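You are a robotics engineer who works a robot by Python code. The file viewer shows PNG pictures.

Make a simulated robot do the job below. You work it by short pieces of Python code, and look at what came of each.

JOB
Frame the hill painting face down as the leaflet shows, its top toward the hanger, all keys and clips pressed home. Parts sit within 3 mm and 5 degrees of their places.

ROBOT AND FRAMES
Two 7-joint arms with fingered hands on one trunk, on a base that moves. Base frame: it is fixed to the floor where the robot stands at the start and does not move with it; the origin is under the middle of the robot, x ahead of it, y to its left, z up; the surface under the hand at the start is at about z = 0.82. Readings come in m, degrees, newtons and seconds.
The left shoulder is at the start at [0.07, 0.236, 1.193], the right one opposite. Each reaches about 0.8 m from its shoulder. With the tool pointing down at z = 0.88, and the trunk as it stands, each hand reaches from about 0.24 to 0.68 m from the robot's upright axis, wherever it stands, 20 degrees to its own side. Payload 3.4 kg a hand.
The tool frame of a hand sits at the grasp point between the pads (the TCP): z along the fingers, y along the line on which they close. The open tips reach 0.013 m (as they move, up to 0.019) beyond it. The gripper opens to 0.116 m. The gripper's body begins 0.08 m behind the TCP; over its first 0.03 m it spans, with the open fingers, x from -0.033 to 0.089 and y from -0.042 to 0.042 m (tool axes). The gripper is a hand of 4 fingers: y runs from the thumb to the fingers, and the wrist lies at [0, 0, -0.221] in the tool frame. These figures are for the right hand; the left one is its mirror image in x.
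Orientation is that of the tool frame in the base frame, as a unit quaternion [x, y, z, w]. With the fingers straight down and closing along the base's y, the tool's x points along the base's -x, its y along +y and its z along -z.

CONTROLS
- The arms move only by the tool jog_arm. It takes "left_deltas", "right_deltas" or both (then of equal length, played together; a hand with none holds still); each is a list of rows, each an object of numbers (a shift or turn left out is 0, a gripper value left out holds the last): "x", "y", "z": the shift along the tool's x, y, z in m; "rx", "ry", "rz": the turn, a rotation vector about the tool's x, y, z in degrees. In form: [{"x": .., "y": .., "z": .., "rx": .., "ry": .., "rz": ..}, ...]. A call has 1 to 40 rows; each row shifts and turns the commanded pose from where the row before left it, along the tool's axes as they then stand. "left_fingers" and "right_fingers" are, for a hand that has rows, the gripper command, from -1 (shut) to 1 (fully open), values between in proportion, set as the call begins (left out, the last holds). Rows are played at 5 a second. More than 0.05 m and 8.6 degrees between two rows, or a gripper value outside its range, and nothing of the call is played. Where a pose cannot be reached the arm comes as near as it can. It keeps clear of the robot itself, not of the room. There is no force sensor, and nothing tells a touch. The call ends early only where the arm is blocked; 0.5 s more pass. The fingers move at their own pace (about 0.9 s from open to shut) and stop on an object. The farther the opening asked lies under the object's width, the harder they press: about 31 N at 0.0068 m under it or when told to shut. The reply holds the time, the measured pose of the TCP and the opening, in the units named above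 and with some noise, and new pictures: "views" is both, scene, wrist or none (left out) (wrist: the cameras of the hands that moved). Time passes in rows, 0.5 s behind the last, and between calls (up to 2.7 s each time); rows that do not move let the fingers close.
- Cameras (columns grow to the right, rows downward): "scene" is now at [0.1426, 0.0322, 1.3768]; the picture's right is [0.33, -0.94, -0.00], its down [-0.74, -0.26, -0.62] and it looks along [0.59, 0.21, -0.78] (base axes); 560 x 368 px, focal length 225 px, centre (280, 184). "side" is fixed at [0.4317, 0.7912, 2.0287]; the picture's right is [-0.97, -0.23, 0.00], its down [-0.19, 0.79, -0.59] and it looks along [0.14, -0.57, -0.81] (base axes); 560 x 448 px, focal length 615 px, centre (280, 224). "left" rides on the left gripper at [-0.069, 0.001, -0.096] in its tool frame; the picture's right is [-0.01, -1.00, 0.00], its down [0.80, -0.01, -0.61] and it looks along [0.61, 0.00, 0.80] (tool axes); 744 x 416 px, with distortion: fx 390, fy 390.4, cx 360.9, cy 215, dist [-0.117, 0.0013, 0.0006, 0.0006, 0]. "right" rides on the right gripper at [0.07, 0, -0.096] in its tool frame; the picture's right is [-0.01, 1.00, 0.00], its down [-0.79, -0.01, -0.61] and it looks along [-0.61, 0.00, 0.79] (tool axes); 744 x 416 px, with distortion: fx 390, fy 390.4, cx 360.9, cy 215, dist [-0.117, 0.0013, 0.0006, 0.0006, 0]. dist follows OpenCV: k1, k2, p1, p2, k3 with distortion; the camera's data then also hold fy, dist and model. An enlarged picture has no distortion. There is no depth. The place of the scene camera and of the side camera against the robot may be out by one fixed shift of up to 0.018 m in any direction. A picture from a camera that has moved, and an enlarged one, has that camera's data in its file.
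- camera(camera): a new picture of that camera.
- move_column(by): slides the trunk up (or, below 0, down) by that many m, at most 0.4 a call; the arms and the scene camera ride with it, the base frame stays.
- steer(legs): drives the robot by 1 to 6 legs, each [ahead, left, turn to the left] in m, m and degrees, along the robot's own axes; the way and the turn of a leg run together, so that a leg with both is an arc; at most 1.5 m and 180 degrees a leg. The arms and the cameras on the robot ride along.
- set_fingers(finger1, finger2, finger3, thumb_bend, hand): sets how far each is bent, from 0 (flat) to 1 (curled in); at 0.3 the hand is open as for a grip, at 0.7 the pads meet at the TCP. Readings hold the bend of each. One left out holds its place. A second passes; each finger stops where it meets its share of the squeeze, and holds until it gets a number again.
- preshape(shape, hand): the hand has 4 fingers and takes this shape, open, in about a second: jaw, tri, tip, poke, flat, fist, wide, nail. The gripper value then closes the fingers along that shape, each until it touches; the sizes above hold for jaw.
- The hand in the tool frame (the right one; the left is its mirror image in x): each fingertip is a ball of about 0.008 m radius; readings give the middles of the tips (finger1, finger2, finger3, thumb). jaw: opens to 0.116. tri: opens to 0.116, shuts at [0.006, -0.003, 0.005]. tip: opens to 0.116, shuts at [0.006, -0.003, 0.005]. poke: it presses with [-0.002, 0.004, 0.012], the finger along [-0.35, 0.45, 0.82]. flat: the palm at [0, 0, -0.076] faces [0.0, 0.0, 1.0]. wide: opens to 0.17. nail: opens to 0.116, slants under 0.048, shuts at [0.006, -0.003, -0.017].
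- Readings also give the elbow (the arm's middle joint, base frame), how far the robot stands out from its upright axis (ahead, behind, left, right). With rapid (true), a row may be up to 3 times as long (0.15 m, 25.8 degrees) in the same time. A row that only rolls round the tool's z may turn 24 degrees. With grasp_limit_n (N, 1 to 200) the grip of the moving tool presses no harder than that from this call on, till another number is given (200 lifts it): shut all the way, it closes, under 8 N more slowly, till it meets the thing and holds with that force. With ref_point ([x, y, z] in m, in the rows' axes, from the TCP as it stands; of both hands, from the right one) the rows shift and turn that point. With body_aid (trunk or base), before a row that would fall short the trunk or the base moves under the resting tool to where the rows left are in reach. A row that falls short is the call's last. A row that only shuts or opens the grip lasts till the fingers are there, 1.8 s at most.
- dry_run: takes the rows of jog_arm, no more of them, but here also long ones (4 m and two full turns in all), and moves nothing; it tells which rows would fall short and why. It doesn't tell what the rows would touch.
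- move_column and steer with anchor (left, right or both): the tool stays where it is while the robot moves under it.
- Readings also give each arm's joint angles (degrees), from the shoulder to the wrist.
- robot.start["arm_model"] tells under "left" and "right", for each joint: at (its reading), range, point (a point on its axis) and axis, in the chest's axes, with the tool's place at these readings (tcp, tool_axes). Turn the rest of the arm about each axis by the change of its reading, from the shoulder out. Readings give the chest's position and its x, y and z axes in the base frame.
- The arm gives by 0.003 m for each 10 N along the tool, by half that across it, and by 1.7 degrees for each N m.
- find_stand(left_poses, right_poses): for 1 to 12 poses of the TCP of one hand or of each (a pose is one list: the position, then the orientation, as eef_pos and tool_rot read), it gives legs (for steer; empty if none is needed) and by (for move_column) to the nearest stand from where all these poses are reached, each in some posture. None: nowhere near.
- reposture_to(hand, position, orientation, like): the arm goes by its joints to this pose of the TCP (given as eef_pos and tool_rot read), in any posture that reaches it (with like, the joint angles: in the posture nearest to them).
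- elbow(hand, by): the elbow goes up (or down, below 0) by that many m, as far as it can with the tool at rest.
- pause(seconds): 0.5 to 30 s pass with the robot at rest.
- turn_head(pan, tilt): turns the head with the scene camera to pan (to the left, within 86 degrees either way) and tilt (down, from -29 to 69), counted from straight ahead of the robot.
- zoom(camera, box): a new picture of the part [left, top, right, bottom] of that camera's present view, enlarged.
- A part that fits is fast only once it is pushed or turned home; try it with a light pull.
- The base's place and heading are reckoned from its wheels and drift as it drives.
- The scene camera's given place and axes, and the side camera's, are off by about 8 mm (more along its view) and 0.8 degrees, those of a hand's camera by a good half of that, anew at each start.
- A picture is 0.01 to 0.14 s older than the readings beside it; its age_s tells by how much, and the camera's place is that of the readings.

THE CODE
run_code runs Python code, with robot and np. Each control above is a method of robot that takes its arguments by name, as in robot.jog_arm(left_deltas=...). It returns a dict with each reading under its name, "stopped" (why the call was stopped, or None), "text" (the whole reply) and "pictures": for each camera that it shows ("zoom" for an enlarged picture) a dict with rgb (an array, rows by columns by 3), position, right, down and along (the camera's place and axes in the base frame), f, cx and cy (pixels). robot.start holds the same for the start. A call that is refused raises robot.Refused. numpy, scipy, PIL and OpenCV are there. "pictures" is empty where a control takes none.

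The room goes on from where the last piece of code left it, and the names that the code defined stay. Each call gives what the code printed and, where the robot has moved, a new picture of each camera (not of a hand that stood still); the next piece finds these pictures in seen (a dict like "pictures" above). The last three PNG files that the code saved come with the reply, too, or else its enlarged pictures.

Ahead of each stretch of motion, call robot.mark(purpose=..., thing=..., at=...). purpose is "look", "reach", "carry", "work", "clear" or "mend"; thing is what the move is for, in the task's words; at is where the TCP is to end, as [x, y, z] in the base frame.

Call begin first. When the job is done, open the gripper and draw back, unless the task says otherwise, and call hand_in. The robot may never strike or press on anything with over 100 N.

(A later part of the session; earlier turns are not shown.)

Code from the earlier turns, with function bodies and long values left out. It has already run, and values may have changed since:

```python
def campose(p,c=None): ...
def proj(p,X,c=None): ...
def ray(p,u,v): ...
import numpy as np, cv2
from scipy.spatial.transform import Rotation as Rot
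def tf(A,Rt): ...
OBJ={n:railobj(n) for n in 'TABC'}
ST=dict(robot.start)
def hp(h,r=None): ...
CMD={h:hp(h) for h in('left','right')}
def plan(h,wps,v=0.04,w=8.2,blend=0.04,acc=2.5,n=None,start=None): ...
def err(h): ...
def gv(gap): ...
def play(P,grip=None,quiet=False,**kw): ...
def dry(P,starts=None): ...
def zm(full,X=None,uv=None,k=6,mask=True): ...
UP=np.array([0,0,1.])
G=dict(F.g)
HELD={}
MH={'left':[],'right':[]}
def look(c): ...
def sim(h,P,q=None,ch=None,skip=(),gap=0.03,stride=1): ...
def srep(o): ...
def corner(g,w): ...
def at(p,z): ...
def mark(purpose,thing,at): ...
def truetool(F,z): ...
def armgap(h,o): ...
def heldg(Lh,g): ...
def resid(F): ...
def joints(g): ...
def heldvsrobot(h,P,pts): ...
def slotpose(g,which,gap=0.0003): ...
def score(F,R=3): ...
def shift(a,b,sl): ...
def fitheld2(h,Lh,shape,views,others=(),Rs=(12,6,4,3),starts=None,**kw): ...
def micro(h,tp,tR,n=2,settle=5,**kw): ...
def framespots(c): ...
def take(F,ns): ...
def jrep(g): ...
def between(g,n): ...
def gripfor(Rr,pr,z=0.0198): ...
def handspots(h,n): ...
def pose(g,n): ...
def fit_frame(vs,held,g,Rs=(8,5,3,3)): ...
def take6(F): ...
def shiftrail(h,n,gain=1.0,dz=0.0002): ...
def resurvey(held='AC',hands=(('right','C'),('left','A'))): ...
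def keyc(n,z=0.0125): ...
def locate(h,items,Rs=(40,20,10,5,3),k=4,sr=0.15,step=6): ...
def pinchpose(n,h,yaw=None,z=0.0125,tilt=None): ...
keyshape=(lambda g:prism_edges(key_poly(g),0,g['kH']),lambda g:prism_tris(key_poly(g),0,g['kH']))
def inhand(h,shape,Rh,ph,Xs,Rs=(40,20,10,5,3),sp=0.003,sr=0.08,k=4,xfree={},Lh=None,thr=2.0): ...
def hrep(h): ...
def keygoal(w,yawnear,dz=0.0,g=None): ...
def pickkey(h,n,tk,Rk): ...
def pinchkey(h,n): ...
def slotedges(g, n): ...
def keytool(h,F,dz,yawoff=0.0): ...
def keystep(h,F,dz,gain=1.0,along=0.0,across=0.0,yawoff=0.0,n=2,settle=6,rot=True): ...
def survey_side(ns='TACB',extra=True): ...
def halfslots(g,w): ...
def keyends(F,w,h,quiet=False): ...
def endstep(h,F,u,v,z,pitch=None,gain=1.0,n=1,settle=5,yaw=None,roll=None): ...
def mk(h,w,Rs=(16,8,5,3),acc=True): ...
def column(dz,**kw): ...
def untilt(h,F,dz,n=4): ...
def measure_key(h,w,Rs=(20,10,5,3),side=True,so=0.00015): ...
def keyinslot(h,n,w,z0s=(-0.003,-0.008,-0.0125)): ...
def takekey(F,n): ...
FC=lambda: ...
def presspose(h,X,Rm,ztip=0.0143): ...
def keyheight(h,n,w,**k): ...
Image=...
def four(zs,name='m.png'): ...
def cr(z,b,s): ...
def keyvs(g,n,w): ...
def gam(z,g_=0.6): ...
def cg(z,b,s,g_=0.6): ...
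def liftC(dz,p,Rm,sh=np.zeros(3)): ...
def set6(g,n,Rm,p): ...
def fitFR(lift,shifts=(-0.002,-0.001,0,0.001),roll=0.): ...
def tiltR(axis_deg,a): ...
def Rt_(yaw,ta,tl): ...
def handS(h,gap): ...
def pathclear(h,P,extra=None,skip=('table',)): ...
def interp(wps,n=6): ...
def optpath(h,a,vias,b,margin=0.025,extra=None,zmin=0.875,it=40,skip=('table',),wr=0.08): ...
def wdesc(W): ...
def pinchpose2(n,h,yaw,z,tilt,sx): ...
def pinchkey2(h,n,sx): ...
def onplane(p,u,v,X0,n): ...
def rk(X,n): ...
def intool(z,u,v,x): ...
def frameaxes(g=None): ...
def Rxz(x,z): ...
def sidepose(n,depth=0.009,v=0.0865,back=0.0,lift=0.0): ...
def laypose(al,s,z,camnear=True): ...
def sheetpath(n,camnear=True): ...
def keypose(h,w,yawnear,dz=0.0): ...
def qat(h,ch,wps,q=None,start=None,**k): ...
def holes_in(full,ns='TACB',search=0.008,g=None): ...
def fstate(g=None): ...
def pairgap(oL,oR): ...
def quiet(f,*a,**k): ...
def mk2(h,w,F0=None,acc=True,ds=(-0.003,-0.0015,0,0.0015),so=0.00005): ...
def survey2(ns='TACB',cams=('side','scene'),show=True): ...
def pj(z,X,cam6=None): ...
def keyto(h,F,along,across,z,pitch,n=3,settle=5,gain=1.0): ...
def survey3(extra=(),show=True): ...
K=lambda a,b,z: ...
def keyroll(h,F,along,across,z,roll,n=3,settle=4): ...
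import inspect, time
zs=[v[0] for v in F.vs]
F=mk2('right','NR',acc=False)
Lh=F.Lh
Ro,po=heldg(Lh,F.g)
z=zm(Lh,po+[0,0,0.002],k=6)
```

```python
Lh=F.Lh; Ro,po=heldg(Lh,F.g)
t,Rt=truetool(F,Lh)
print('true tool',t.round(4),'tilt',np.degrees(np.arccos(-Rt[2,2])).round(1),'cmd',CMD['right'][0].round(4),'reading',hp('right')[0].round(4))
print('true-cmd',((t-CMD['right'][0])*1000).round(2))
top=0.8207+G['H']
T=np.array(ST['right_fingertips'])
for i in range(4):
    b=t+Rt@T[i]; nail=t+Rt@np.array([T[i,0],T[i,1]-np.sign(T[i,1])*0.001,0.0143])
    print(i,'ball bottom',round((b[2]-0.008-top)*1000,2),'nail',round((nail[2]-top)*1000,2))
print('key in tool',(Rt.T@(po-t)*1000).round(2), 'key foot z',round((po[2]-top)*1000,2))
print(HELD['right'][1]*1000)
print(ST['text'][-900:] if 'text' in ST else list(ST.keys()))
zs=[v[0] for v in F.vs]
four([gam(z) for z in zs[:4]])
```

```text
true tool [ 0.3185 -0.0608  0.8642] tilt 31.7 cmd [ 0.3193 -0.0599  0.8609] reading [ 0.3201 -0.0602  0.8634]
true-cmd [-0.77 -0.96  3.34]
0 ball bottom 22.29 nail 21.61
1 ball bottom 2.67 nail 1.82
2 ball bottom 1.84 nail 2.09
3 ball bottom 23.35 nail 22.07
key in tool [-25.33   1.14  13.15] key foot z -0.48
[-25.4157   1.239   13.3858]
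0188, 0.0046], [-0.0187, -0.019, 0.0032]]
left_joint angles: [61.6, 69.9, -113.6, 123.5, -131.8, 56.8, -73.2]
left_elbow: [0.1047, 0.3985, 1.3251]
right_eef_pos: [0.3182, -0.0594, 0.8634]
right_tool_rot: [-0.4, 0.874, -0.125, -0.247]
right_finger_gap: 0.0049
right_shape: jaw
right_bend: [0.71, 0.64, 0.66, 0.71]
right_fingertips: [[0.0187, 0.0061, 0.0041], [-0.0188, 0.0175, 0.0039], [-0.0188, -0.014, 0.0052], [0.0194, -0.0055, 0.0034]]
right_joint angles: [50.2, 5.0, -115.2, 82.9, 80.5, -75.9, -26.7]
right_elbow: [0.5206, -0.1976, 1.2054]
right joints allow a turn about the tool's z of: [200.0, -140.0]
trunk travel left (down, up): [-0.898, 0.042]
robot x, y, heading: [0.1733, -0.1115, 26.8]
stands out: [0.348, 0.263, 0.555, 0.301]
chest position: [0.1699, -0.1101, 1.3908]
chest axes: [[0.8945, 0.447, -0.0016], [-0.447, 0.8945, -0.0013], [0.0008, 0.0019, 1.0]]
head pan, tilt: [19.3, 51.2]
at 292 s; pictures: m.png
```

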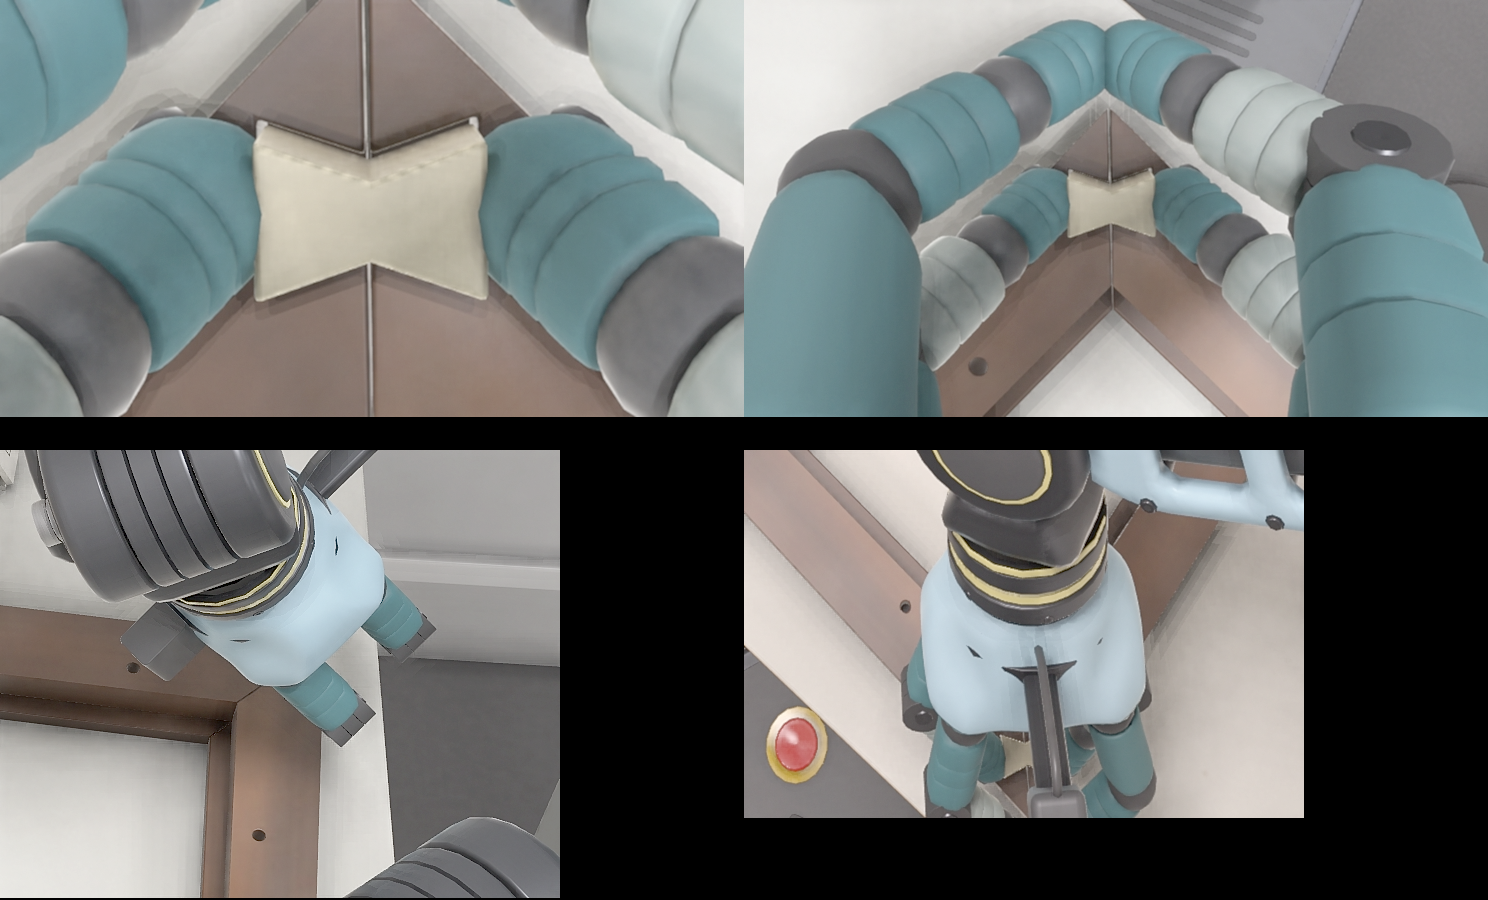

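```python
p,Rm=CMD['right']
play({'right':[(p,Rm),(p+[0,0,0.0005],Rm),(p+[0,0,0.001],Rm),(p+[0,0,0.002],Rm)]},{'right':gv(0.030)},quiet=True)
print(ST['right_fingertips'],err('right'))
Lh=look('right'); c=joints(G)['NR']['c']
z=zm(Lh,c+[0,0,0.002],k=5); D=look('side'); S=look('scene')
four([gam(z),gam(zm(Lh,c,k=1.6)),gam(zm(D,c)),gam(zm(S,c))])
```

```text
[[0.0192, 0.023, 0.0055], [-0.0185, 0.024, 0.005], [-0.0193, -0.023, 0.0044], [0.0188, -0.0231, 0.0051]] (array([ 1.2629, -1.4666,  1.4291]), array([ 0.1474, -0.1607,  0.0675]))
at 294 s; pictures: scene, right, side, t.png, m.png
```

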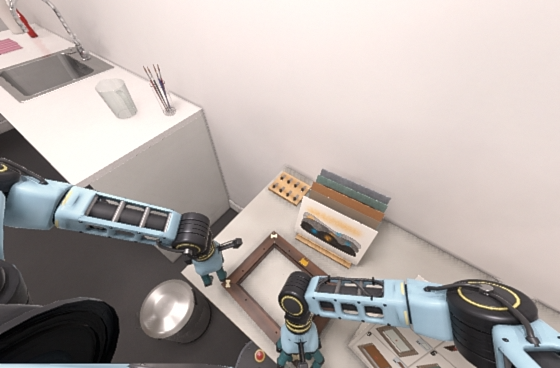

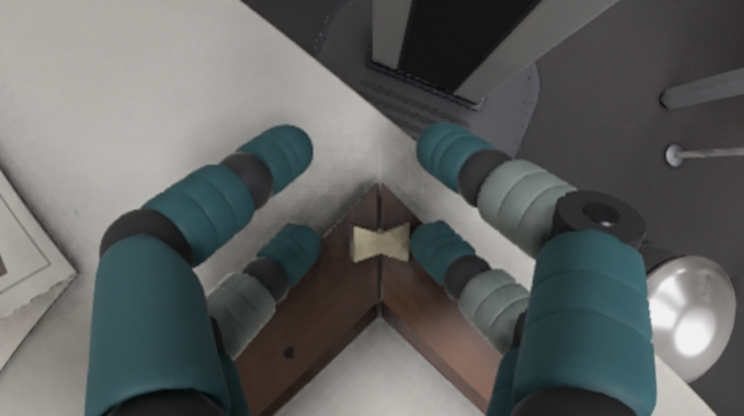

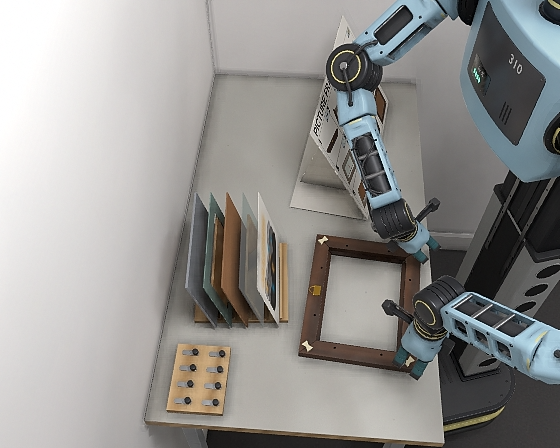

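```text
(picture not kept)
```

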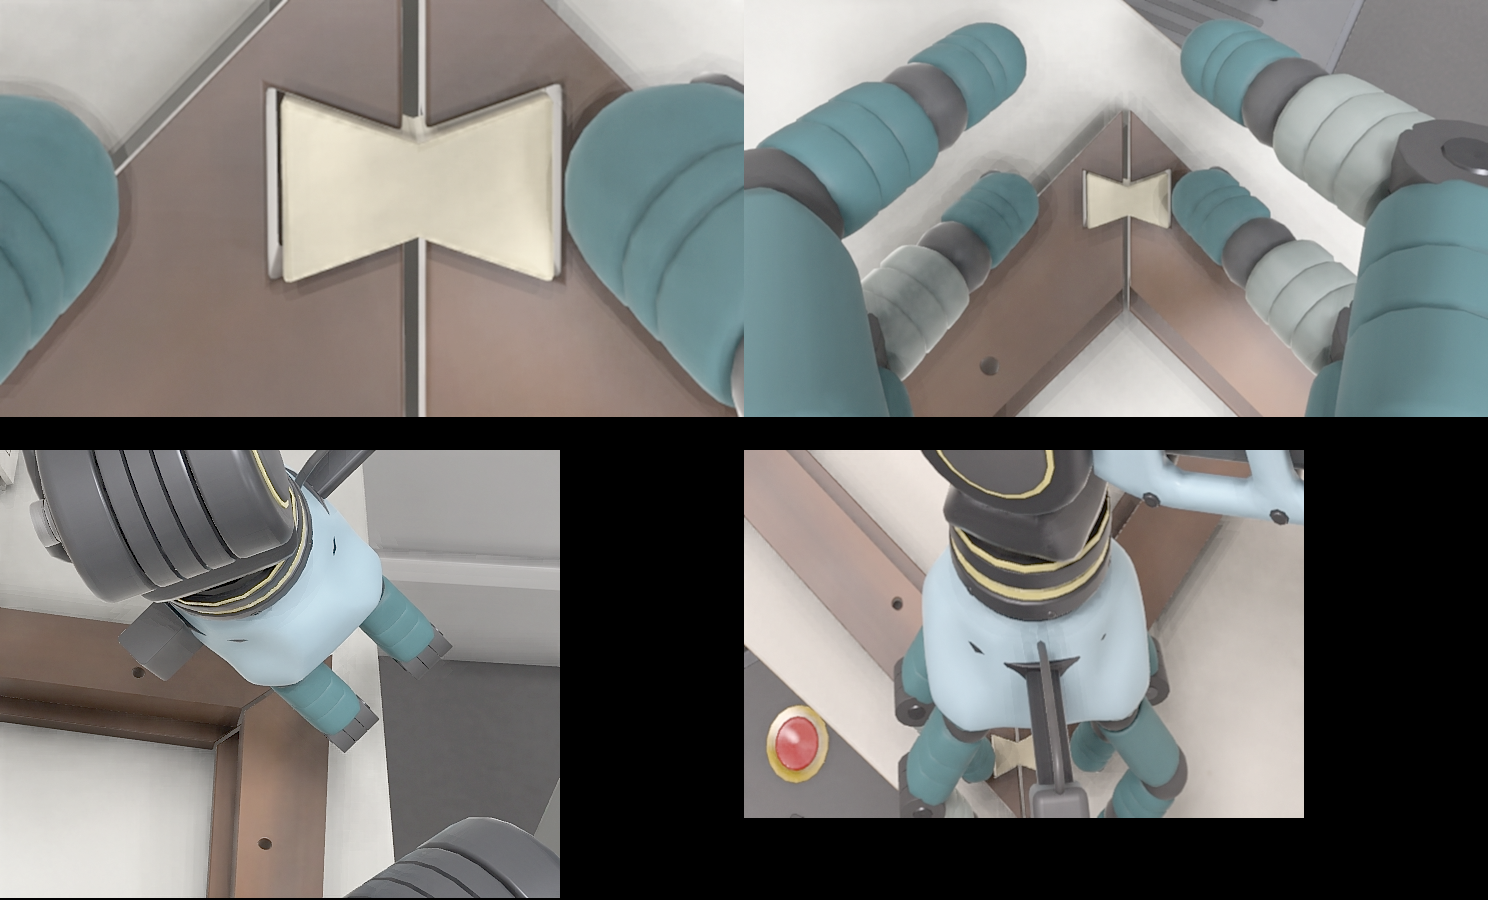

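```python
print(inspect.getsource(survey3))
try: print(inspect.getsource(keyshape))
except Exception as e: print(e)
G0=dict(G)
r=survey3()
fstate()
```

```text
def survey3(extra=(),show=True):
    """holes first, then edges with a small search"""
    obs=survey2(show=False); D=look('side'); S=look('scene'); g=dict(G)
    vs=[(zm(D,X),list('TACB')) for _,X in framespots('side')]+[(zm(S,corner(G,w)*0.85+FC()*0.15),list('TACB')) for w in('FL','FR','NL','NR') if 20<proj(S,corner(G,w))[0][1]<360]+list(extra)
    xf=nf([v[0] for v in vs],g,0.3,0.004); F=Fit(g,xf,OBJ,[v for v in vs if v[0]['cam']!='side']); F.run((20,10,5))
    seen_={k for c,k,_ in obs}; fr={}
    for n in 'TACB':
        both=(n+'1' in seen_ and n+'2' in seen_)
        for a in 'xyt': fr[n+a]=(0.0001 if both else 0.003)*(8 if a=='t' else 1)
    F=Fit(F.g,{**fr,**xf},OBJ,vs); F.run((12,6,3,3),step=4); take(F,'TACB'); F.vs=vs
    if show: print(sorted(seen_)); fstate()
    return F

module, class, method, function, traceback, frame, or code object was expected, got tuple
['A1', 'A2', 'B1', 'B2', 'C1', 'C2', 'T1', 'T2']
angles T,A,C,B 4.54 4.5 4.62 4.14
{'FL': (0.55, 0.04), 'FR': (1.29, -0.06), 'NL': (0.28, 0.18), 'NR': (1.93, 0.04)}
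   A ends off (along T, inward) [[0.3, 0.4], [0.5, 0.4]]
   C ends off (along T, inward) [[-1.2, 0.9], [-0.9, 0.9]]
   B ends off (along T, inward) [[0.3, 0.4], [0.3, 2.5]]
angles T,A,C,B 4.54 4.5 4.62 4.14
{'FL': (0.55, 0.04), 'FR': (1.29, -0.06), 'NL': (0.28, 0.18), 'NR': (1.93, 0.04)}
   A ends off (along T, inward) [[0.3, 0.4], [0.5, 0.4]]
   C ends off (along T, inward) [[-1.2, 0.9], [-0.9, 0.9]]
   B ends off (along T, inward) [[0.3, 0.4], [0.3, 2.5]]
at 294 s; pictures: t.png
```

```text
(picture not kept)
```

```python
import types
fs=[(k,v) for k,v in globals().items() if isinstance(v,types.FunctionType) and v.__module__ in(None,'__main__','builtins',globals().get('__name__'))]
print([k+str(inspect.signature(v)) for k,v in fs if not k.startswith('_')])
print(OBJ.keys())
```

```text
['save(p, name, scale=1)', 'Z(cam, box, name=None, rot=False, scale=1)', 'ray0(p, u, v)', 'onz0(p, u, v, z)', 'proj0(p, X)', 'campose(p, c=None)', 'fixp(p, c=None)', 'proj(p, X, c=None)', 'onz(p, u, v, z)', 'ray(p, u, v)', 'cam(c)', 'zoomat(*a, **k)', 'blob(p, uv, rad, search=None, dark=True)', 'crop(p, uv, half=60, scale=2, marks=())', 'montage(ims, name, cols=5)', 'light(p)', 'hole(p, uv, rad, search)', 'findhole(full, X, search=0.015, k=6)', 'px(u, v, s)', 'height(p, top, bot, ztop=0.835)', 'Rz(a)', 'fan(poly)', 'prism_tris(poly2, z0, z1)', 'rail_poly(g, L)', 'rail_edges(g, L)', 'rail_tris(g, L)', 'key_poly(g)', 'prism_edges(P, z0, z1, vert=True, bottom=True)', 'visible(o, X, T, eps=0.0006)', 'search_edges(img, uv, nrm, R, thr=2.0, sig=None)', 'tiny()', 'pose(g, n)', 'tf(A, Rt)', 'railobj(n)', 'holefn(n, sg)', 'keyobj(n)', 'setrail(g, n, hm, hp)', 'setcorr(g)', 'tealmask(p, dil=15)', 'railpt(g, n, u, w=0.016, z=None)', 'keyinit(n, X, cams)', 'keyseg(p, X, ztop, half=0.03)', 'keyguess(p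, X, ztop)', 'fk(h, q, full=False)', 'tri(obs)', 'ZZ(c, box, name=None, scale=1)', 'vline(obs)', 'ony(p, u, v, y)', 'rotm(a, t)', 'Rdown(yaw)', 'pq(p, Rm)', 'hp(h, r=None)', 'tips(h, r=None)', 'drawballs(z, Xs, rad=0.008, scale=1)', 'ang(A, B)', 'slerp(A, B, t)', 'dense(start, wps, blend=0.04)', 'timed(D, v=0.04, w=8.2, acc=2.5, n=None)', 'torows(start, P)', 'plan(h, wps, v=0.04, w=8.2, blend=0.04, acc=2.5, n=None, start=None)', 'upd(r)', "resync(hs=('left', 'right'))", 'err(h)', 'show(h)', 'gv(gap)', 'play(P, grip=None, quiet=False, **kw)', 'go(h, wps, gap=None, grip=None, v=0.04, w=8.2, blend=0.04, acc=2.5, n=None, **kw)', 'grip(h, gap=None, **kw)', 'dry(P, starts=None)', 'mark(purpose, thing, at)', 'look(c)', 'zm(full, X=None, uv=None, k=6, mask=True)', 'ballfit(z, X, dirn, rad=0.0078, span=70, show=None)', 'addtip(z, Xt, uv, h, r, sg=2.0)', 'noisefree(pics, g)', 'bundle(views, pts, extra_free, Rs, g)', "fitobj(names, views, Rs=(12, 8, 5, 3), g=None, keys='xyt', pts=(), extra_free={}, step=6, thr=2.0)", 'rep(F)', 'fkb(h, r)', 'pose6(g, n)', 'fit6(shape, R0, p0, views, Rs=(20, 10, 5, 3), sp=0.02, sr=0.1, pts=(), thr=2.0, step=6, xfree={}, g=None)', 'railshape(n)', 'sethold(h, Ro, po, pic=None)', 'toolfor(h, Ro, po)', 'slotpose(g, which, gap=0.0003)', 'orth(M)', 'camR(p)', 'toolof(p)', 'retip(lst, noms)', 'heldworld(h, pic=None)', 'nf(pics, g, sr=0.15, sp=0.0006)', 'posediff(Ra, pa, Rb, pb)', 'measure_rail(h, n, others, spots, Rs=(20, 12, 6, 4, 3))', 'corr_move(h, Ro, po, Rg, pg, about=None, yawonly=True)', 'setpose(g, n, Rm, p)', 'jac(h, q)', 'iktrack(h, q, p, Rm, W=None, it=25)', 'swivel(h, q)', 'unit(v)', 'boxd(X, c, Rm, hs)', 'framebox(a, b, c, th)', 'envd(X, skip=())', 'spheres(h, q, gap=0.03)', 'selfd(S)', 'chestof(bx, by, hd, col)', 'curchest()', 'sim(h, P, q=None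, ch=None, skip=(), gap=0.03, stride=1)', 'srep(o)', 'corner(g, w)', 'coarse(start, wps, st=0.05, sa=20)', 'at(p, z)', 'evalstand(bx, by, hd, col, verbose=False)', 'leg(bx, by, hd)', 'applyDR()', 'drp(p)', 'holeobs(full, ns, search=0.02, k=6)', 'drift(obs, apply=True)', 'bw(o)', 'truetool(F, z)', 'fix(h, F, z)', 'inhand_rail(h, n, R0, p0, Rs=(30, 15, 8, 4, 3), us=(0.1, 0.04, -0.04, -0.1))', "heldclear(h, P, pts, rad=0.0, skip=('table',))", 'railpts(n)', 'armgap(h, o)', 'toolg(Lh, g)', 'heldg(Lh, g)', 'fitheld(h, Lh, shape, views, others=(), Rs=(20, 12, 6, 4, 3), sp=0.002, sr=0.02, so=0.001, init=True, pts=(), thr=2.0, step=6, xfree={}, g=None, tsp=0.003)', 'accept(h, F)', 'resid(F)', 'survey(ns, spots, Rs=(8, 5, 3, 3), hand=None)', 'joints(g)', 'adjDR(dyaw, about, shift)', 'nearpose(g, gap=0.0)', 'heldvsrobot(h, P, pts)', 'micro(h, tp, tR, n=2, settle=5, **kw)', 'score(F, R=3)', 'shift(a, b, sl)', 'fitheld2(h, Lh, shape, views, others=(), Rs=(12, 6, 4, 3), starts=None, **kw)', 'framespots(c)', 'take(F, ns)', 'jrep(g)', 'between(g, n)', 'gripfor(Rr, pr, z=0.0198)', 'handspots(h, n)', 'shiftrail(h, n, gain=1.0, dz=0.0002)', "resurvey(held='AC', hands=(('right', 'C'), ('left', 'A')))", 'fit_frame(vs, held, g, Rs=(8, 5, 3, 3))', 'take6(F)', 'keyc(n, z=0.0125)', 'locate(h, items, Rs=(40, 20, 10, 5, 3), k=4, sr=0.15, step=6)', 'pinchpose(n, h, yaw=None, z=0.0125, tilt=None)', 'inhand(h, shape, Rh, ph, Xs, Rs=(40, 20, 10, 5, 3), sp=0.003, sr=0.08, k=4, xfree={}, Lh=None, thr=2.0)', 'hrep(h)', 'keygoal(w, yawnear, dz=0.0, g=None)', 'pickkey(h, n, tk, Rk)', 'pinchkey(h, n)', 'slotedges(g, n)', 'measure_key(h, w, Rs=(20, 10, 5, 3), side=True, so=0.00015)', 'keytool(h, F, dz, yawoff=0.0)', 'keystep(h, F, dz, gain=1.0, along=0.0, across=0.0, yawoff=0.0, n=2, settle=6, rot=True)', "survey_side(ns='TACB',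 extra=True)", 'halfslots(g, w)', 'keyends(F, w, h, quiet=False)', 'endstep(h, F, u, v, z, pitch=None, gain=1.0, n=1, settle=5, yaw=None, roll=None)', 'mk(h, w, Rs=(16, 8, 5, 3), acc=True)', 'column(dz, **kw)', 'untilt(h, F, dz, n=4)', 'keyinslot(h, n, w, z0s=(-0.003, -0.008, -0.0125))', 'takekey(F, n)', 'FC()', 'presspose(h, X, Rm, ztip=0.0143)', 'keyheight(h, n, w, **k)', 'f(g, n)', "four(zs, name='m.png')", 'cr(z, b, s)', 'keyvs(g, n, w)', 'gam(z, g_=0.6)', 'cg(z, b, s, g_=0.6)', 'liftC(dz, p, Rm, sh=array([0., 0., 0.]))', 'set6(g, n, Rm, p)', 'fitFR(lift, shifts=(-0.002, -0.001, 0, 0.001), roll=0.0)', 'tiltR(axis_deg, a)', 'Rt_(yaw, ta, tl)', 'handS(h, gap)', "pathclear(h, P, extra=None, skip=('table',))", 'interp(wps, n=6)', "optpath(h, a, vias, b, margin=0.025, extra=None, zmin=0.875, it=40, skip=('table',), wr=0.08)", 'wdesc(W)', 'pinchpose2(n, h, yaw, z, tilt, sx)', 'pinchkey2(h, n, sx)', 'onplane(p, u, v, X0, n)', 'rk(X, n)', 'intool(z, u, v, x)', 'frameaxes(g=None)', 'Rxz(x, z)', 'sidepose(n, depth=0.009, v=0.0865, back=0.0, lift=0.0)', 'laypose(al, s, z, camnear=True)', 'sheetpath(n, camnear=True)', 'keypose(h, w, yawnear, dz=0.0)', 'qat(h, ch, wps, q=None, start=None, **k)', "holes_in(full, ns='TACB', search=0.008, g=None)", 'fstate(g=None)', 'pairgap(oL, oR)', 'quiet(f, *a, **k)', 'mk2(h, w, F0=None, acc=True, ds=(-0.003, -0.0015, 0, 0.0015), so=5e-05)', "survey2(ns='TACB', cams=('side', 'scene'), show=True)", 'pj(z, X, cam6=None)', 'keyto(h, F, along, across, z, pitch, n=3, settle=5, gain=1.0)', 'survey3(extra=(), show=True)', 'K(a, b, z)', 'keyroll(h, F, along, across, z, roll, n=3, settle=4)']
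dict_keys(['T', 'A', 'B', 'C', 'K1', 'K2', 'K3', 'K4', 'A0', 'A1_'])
at 294 s; pictures: none, as the robot has not moved
```

```python
Fk=keyheight('right','K3','NR'); keyvs(Fk.g,'K3','NR')
t,Rt=truetool(Fk,Fk.Lh); print('true-cmd',((t-CMD['right'][0])*1000).round(2),np.degrees(Rot.from_matrix(Rt@CMD['right'][1].T).as_rotvec()).round(2),'true-read',((t-hp('right')[0])*1000).round(2))
print({n+a:round((Fk.g[n+a]-G[n+a])*1000,2) for n in 'BC' for a in 'xy'})
```

```text
key top above rail mm 1.09 tilt [-4.8  1.2] gap,slip 0.68 0.05 [('ri', 'K3', 123, 0.31), ('ri', 'K3', 40, 0.24), ('sc', 'K3', 16, 0.56)]
[('C', 'bot', np.float64(0.04), np.float64(1.6), np.float64(-14.49)), ('C', 'top', np.float64(0.38), np.float64(0.27), np.float64(1.25)), ('B', 'bot', np.float64(1.24), np.float64(-1.65), np.float64(-14.92)), ('B', 'top', np.float64(0.9), np.float64(-0.32), np.float64(0.82))]
true-cmd [ 0.49 -0.57 -0.85] [ 0.44 -0.07 -0.14] true-read [-0.77  0.9  -2.27]
{'Bx': 0.14, 'By': -0.73, 'Cx': -0.69, 'Cy': 0.02}
at 294 s; pictures: t.png
```

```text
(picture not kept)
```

```python
Lh=look('right'); c=joints(G)['NR']['c']
z=zm(Lh,uv=(381,244),k=6,mask=False)
Image.fromarray(cg(z,(150,60,600,360),3,0.7)).save('m.png')
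print(z['f'],z['cx'],z['cy'])
im=z['rgb'].astype(float).mean(2)
row=im[200:216].mean(0); print([(i,int(row[i])) for i in range(185,225)]); print([(i,int(row[i])) for i in range(520,565)])
row=im[300:330].mean(0); print([(i,int(row[i])) for i in range(345,400)])
```

```text
2307.0 251.5 35.3
[(185, 63), (186, 63), (187, 63), (188, 61), (189, 59), (190, 57), (191, 55), (192, 64), (193, 89), (194, 125), (195, 154), (196, 163), (197, 160), (198, 159), (199, 159), (200, 159), (201, 160), (202, 164), (203, 169), (204, 146), (205, 88), (206, 32), (207, 13), (208, 12), (209, 22), (210, 51), (211, 93), (212, 133), (213, 153), (214, 154), (215, 150), (216, 150), (217, 156), (218, 164), (219, 168), (220, 171), (221, 172), (222, 171), (223, 170), (224, 171)]
[(520, 145), (521, 145), (522, 145), (523, 145), (524, 147), (525, 148), (526, 142), (527, 131), (528, 120), (529, 112), (530, 113), (531, 135), (532, 162), (533, 163), (534, 147), (535, 141), (536, 143), (537, 143), (538, 142), (539, 141), (540, 134), (541, 112), (542, 71), (543, 30), (544, 18), (545, 25), (546, 42), (547, 71), (548, 93), (549, 94), (550, 86), (551, 83), (552, 81), (553, 80), (554, 79), (555, 79), (556, 78), (557, 78), (558, 77), (559, 77), (560, 77), (561, 76), (562, 76), (563, 76), (564, 75)]
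[(345, 72), (346, 72), (347, 76), (348, 78), (349, 76), (350, 71), (351, 64), (352, 55), (353, 50), (354, 54), (355, 57), (356, 47), (357, 35), (358, 34), (359, 35), (360, 36), (361, 35), (362, 35), (363, 35), (364, 35), (365, 36), (366, 35), (367, 35), (368, 35), (369, 35), (370, 35), (371, 39), (372, 61), (373, 106), (374, 148), (375, 166), (376, 165), (377, 164), (378, 166), (379, 159), (380, 130), (381, 90), (382, 62), (383, 55), (384, 56), (385, 59), (386, 62), (387, 67), (388, 73), (389, 78), (390, 81), (391, 82), (392, 83), (393, 83), (394, 84), (395, 84), (396, 84), (397, 84), (398, 85), (399, 85)]
at 294 s; pictures: t.png, m.png
```

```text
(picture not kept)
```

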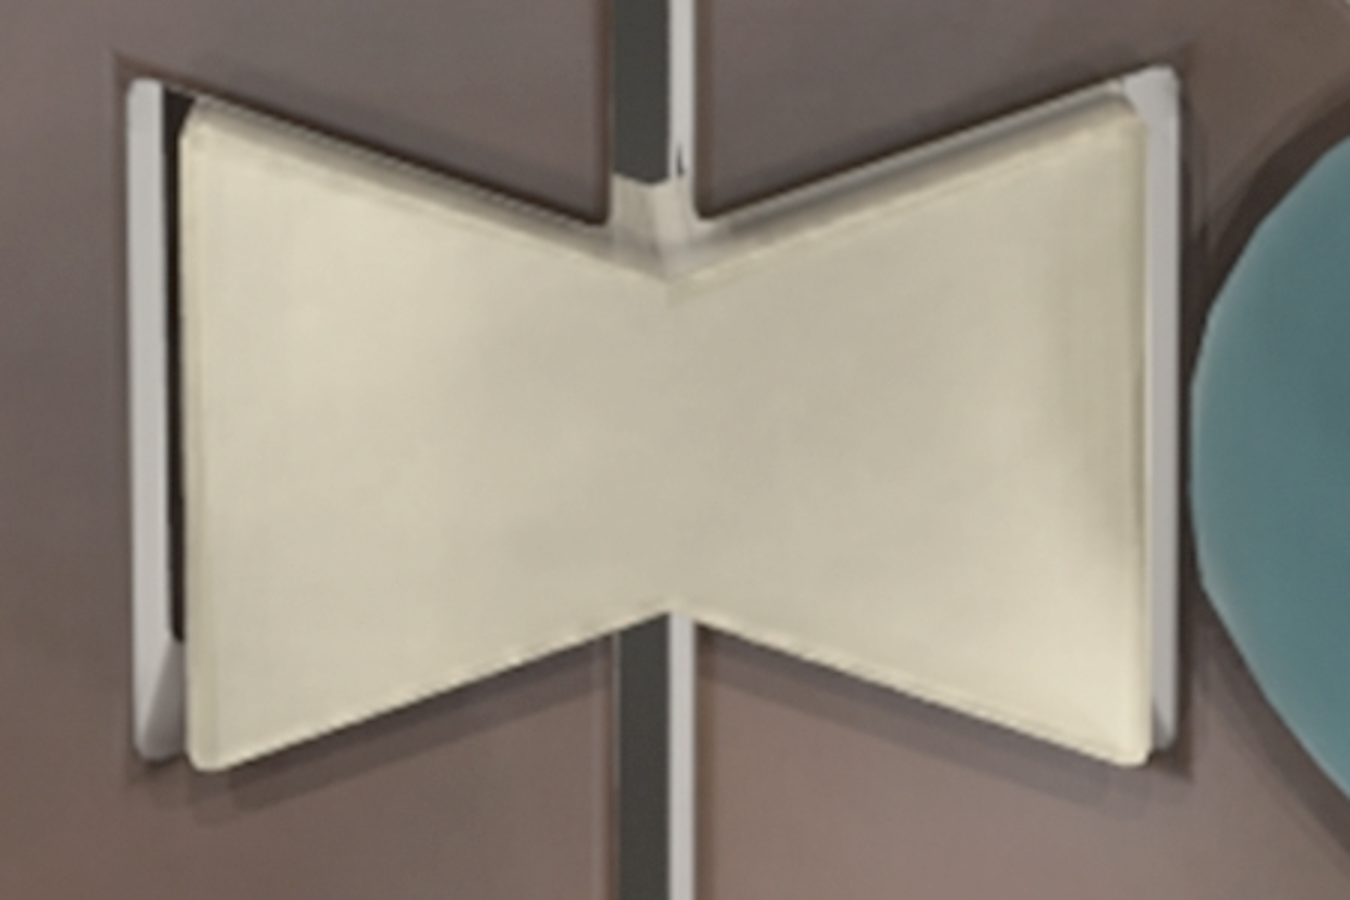

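```python
o,d=ray(z,367.5,197.7); al=campose(z)[1][:,2]; X=o+d*(0.1474/(d@al)); J=joints(G)['NR']; c=J['c']
sh=c-X; t=Lh['tcp']+sh
print('shift',(sh*1000).round(2),'true-cmd',((t-CMD['right'][0])*1000).round(2),'true-read',((t-hp('right')[0])*1000).round(2))
print(J, corner(G,'NR'), FC())
dI=np.array([np.cos(J['ax']),np.sin(J['ax']),0]); dI=np.cross(UP,dI); dI*=np.sign(dI@(FC()-c)); print(dI,np.degrees(np.arctan2(dI[1],dI[0])))
RB,pB=pose(G,'B'); RC,pC=pose(G,'C')
print('B ends',[tf(np.array([s*0.15,0,0]),(RB,pB)).round(4) for s in(-1,1)],'C ends',[tf(np.array([s*0.12,0,0]),(RC,pC)).round(4) for s in(-1,1)])
print(CMD['right'][1].round(3))
```

```text
shift [0.34 1.72 0.37] true-cmd [ 0.23 -0.13  1.93] true-read [-1.03  1.34  0.51]
{'c': array([ 0.3245, -0.0461,  0.8402]), 'ax': np.float64(2.432670950801188), 'gap': np.float64(1.93), 'slip': np.float64(0.04)} [ 0.3261 -0.0455  0.8402] [0.4192 0.0964 0.8402]
[ 0.651   0.7591 -0.    ] 49.3817784249852
B ends [array([0.2873, 0.2367, 0.8207]), array([ 0.309 , -0.0625,  0.8207])] C ends [array([ 0.3107, -0.0638,  0.8207]), array([ 0.5499, -0.0445,  0.8207])]
[[-0.554 -0.764 -0.331]
 [-0.638  0.645 -0.421]
 [ 0.535 -0.022 -0.844]]
at 294 s; pictures: none, as the robot has not moved
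```

```python
top=0.8207+G['H']
def faceV():
    RB,pB=pose(G,'B'); RC,pC=pose(G,'C'); A=np.stack([RB[:2,1],RC[:2,1]]); b=np.array([RB[:2,1]@pB[:2],RC[:2,1]@pC[:2]]); return at(np.linalg.solve(A,b),top)
V=faceV(); print(V)
def cpose(s,z,tl=6,y=0):
    a=np.radians(tl); Rm=Rxz(-dI,-UP*np.cos(a)-dI*np.sin(a)); return V+dI*s+UP*z+Rm[:,1]*y-Rm@[-0.019,0,0.005],Rm
p,Rm=CMD['right']; off=np.array([0.0002,-0.0001,0.0012])
w1=(p+[0,0,0.007],Rm); w2=cpose(0.007,0.016,12); w3=cpose(0.007,-0.004)
W=[w1]+[(a-off,b) for a,b in(w2,w3)]
P=plan('right',W,v=0.02,w=6,blend=0.006)
o=sim('right',P); print(srep(o),armgap('right',o),len(P)); print(dry({'right':P}))
for p_,R_ in P:
    b=p_+off+R_@np.array([-0.019,0.023,0.005]); print(np.round([(b-V)@dI*1000,(b[2]-top)*1000],1),end=' ')
```

```text
[ 0.3091 -0.064   0.8402]
({'e': 0.0, 'self': 0.017, 'lim': 20.048, 'leaf': 0.077, 'table': 0.042}, [50.0, 9.0, -127.0, 103.0, 43.0, -66.0, 4.0]) 0.117 8
every row is in reach
[23.  12.4] [20.9 15.9] [17.3 15.8] [13.2 15.8] [ 9.1 15.9] [7.  8.5] [ 7.  -0.9] [ 7. -4.]
at 294 s; pictures: scene, side
```

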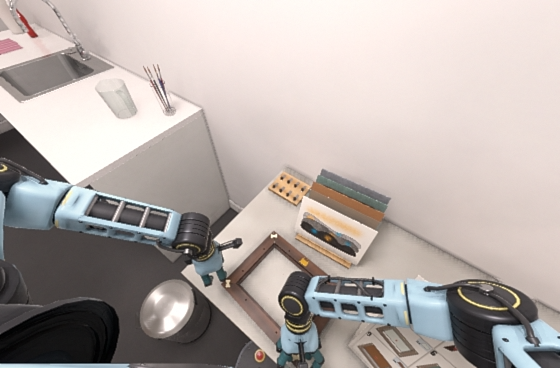

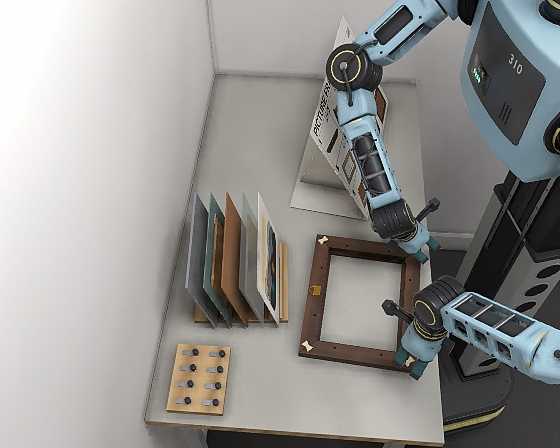

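```python
mark('mend','near-right corner of the frame (close the joint)',P[-1][0].tolist())
play({'right':P+[P[-1]]*2},quiet=True); print(err('right'),ST['right_fingertips'])
Lh=look('right'); c=joints(G)['NR']['c']
z=zm(Lh,c,k=3,mask=False); D=look('side'); S=look('scene')
four([gam(z),gam(zm(Lh,c,k=1.6,mask=False)),gam(zm(D,c)),gam(zm(S,c))])
print(proj(z,c),proj(z,V))
```

```text
(array([-0.6818, -0.2772,  0.5413]), array([-0.0962, -0.1185,  0.1995])) [[0.0192, 0.023, 0.0055], [-0.0193, 0.0231, 0.005], [-0.0193, -0.023, 0.0044], [0.0188, -0.0231, 0.0051]]
[[372.2972 203.0055]] [[370.159   48.7576]]
at 296 s; pictures: scene, right, side, t.png, m.png
```

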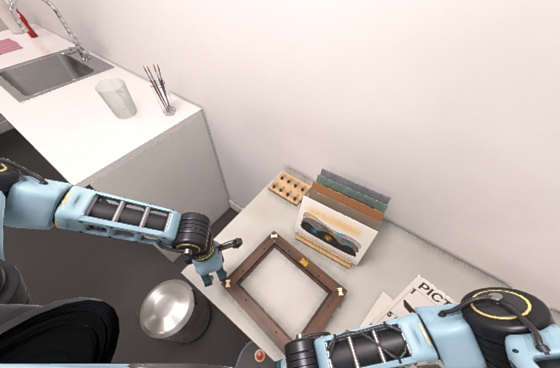

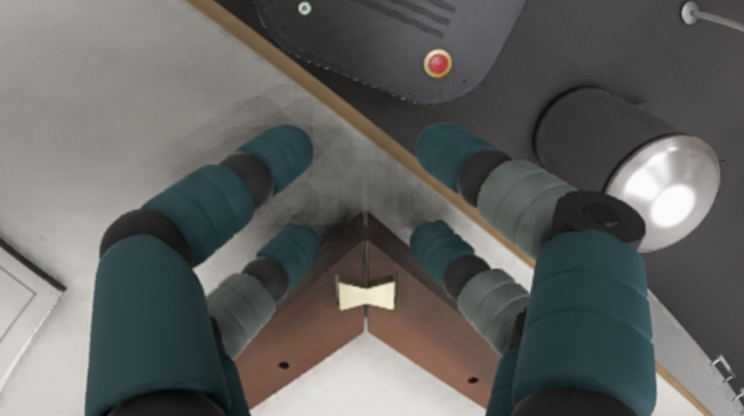

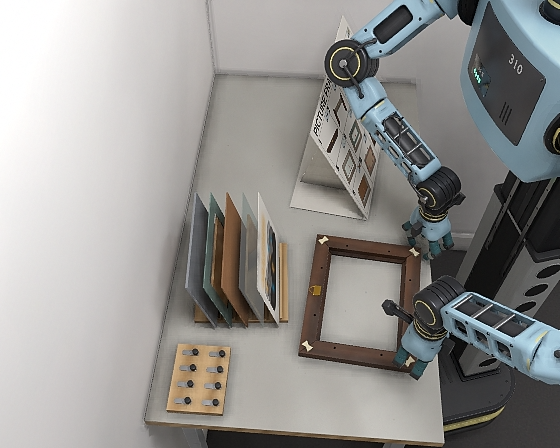

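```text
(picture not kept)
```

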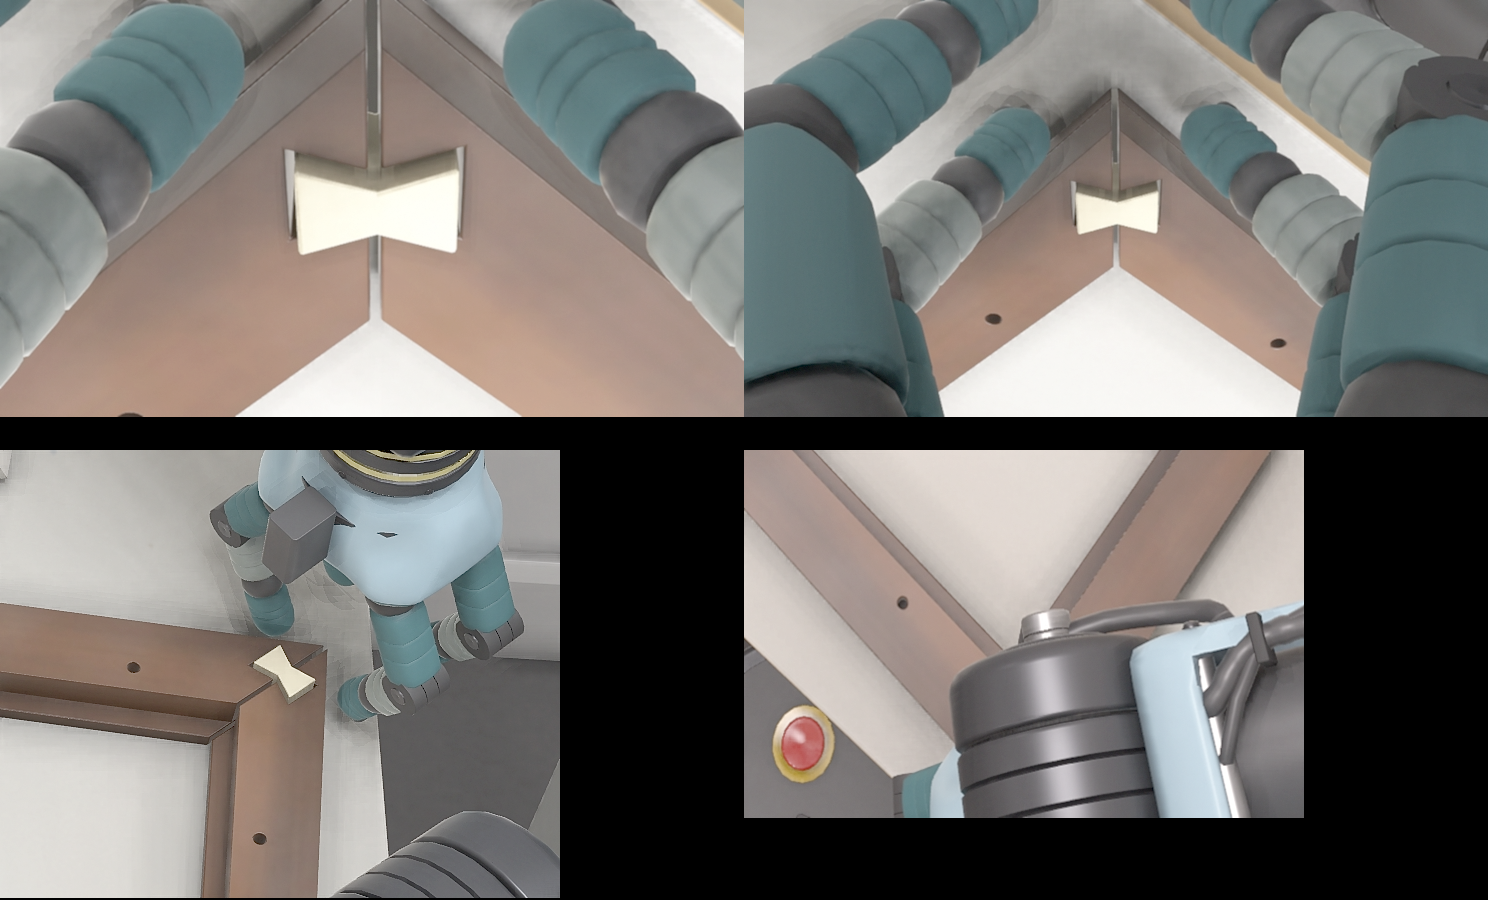

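```python
r=survey3(show=False); fstate(); V0=V; V=faceV(); print(V,((V-V0)*1000).round(2))
Lh=look('right'); c=joints(G)['NR']['c']; z=zm(Lh,c,k=3,mask=False)
print(proj(z,c),proj(z,V),proj(z,V+dI*0.032*2**.5),z['f'])
Image.fromarray(cg(z,(200,0,550,350),3,0.7)).save('m.png')
```

```text
angles T,A,C,B 4.37 4.42 4.42 4.06
{'FL': (0.75, 0.08), 'FR': (1.1, 0.15), 'NL': (0.18, 0.28), 'NR': (1.69, 0.2)}
   A ends off (along T, inward) [[0.5, 0.6], [0.3, 0.6]]
   C ends off (along T, inward) [[-1.1, 0.7], [-0.9, 0.7]]
   B ends off (along T, inward) [[0.1, 0.4], [0.1, 2.1]]
[ 0.3087 -0.0633  0.8402] [-0.4   0.68  0.  ]
[[371.0028 202.055 ]] [[370.5449  49.2364]] [[373.6348 322.8324]] 1133.6
at 296 s; pictures: t.png, m.png
```

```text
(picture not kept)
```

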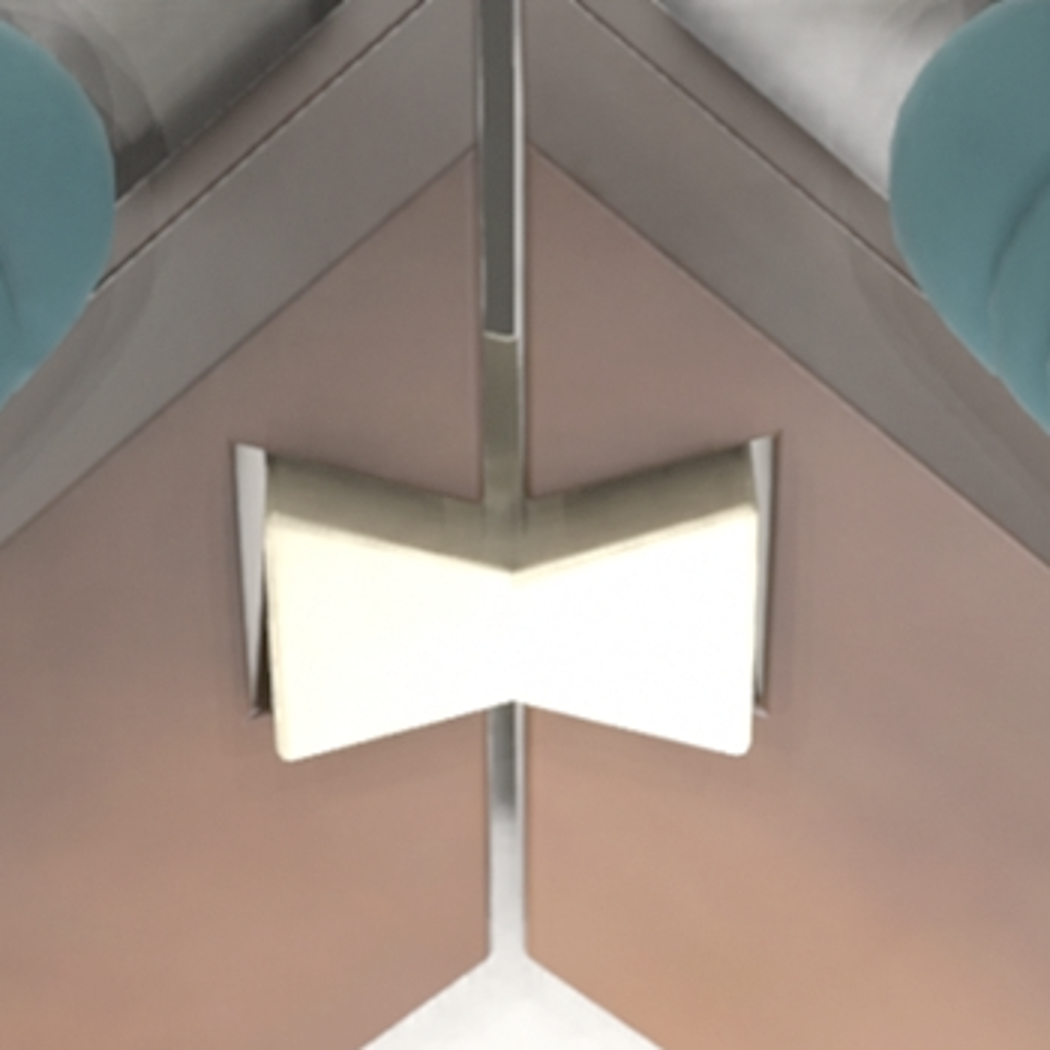

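```python
p,Rm=CMD['right']; off=np.array([-0.0003,-0.0002,0.0006])
a=cpose(0.0112,-0.004); b=cpose(0.0124,-0.004)
play({'right':[((p+a[0]-off)/2,Rm),(a[0]-off,Rm)]},quiet=True)
play({'right':[(b[0]-off,Rm)]*3},{'right':gv(0.023)},quiet=True,grasp_limit_n=6)
print(err('right'),ST['right_fingertips'])
Lh=look('right'); z=zm(Lh,c,k=3,mask=False)
r=survey3(show=False); fstate()
Image.fromarray(cg(z,(200,0,550,350),3,0.7)).save('m.png')
```

```text
(array([ 1.1713, -0.2184,  0.2413]), array([-0.2   , -0.1666,  0.205 ])) [[0.0189, 0.0194, 0.0058], [-0.019, 0.0201, 0.0052], [-0.0191, -0.0207, 0.005], [0.0191, -0.0191, 0.0053]]
angles T,A,C,B 4.61 4.13 4.01 4.58
{'FL': (0.62, 0.04), 'FR': (0.46, 0.17), 'NL': (0.35, 0.1), 'NR': (0.49, 0.35)}
   A ends off (along T, inward) [[0.3, 0.3], [2.3, 0.3]]
   C ends off (along T, inward) [[1.9, 0.4], [-0.6, 0.4]]
   B ends off (along T, inward) [[1.9, 0.6], [1.9, 0.8]]
at 298 s; pictures: scene, right, side, t.png, m.png
```

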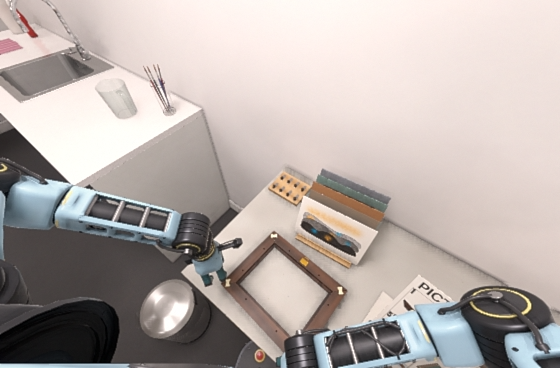

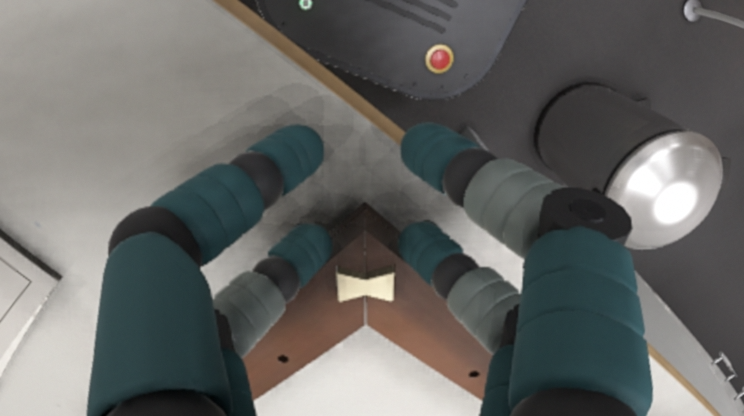

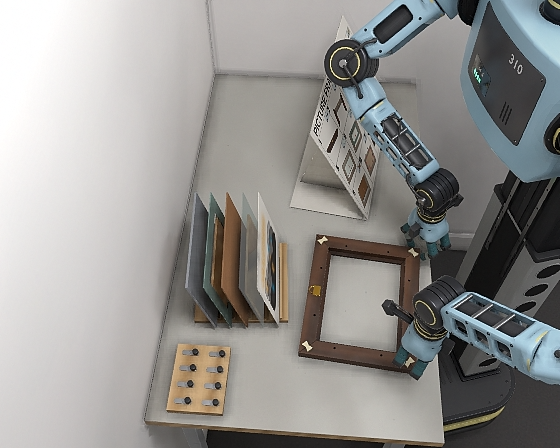

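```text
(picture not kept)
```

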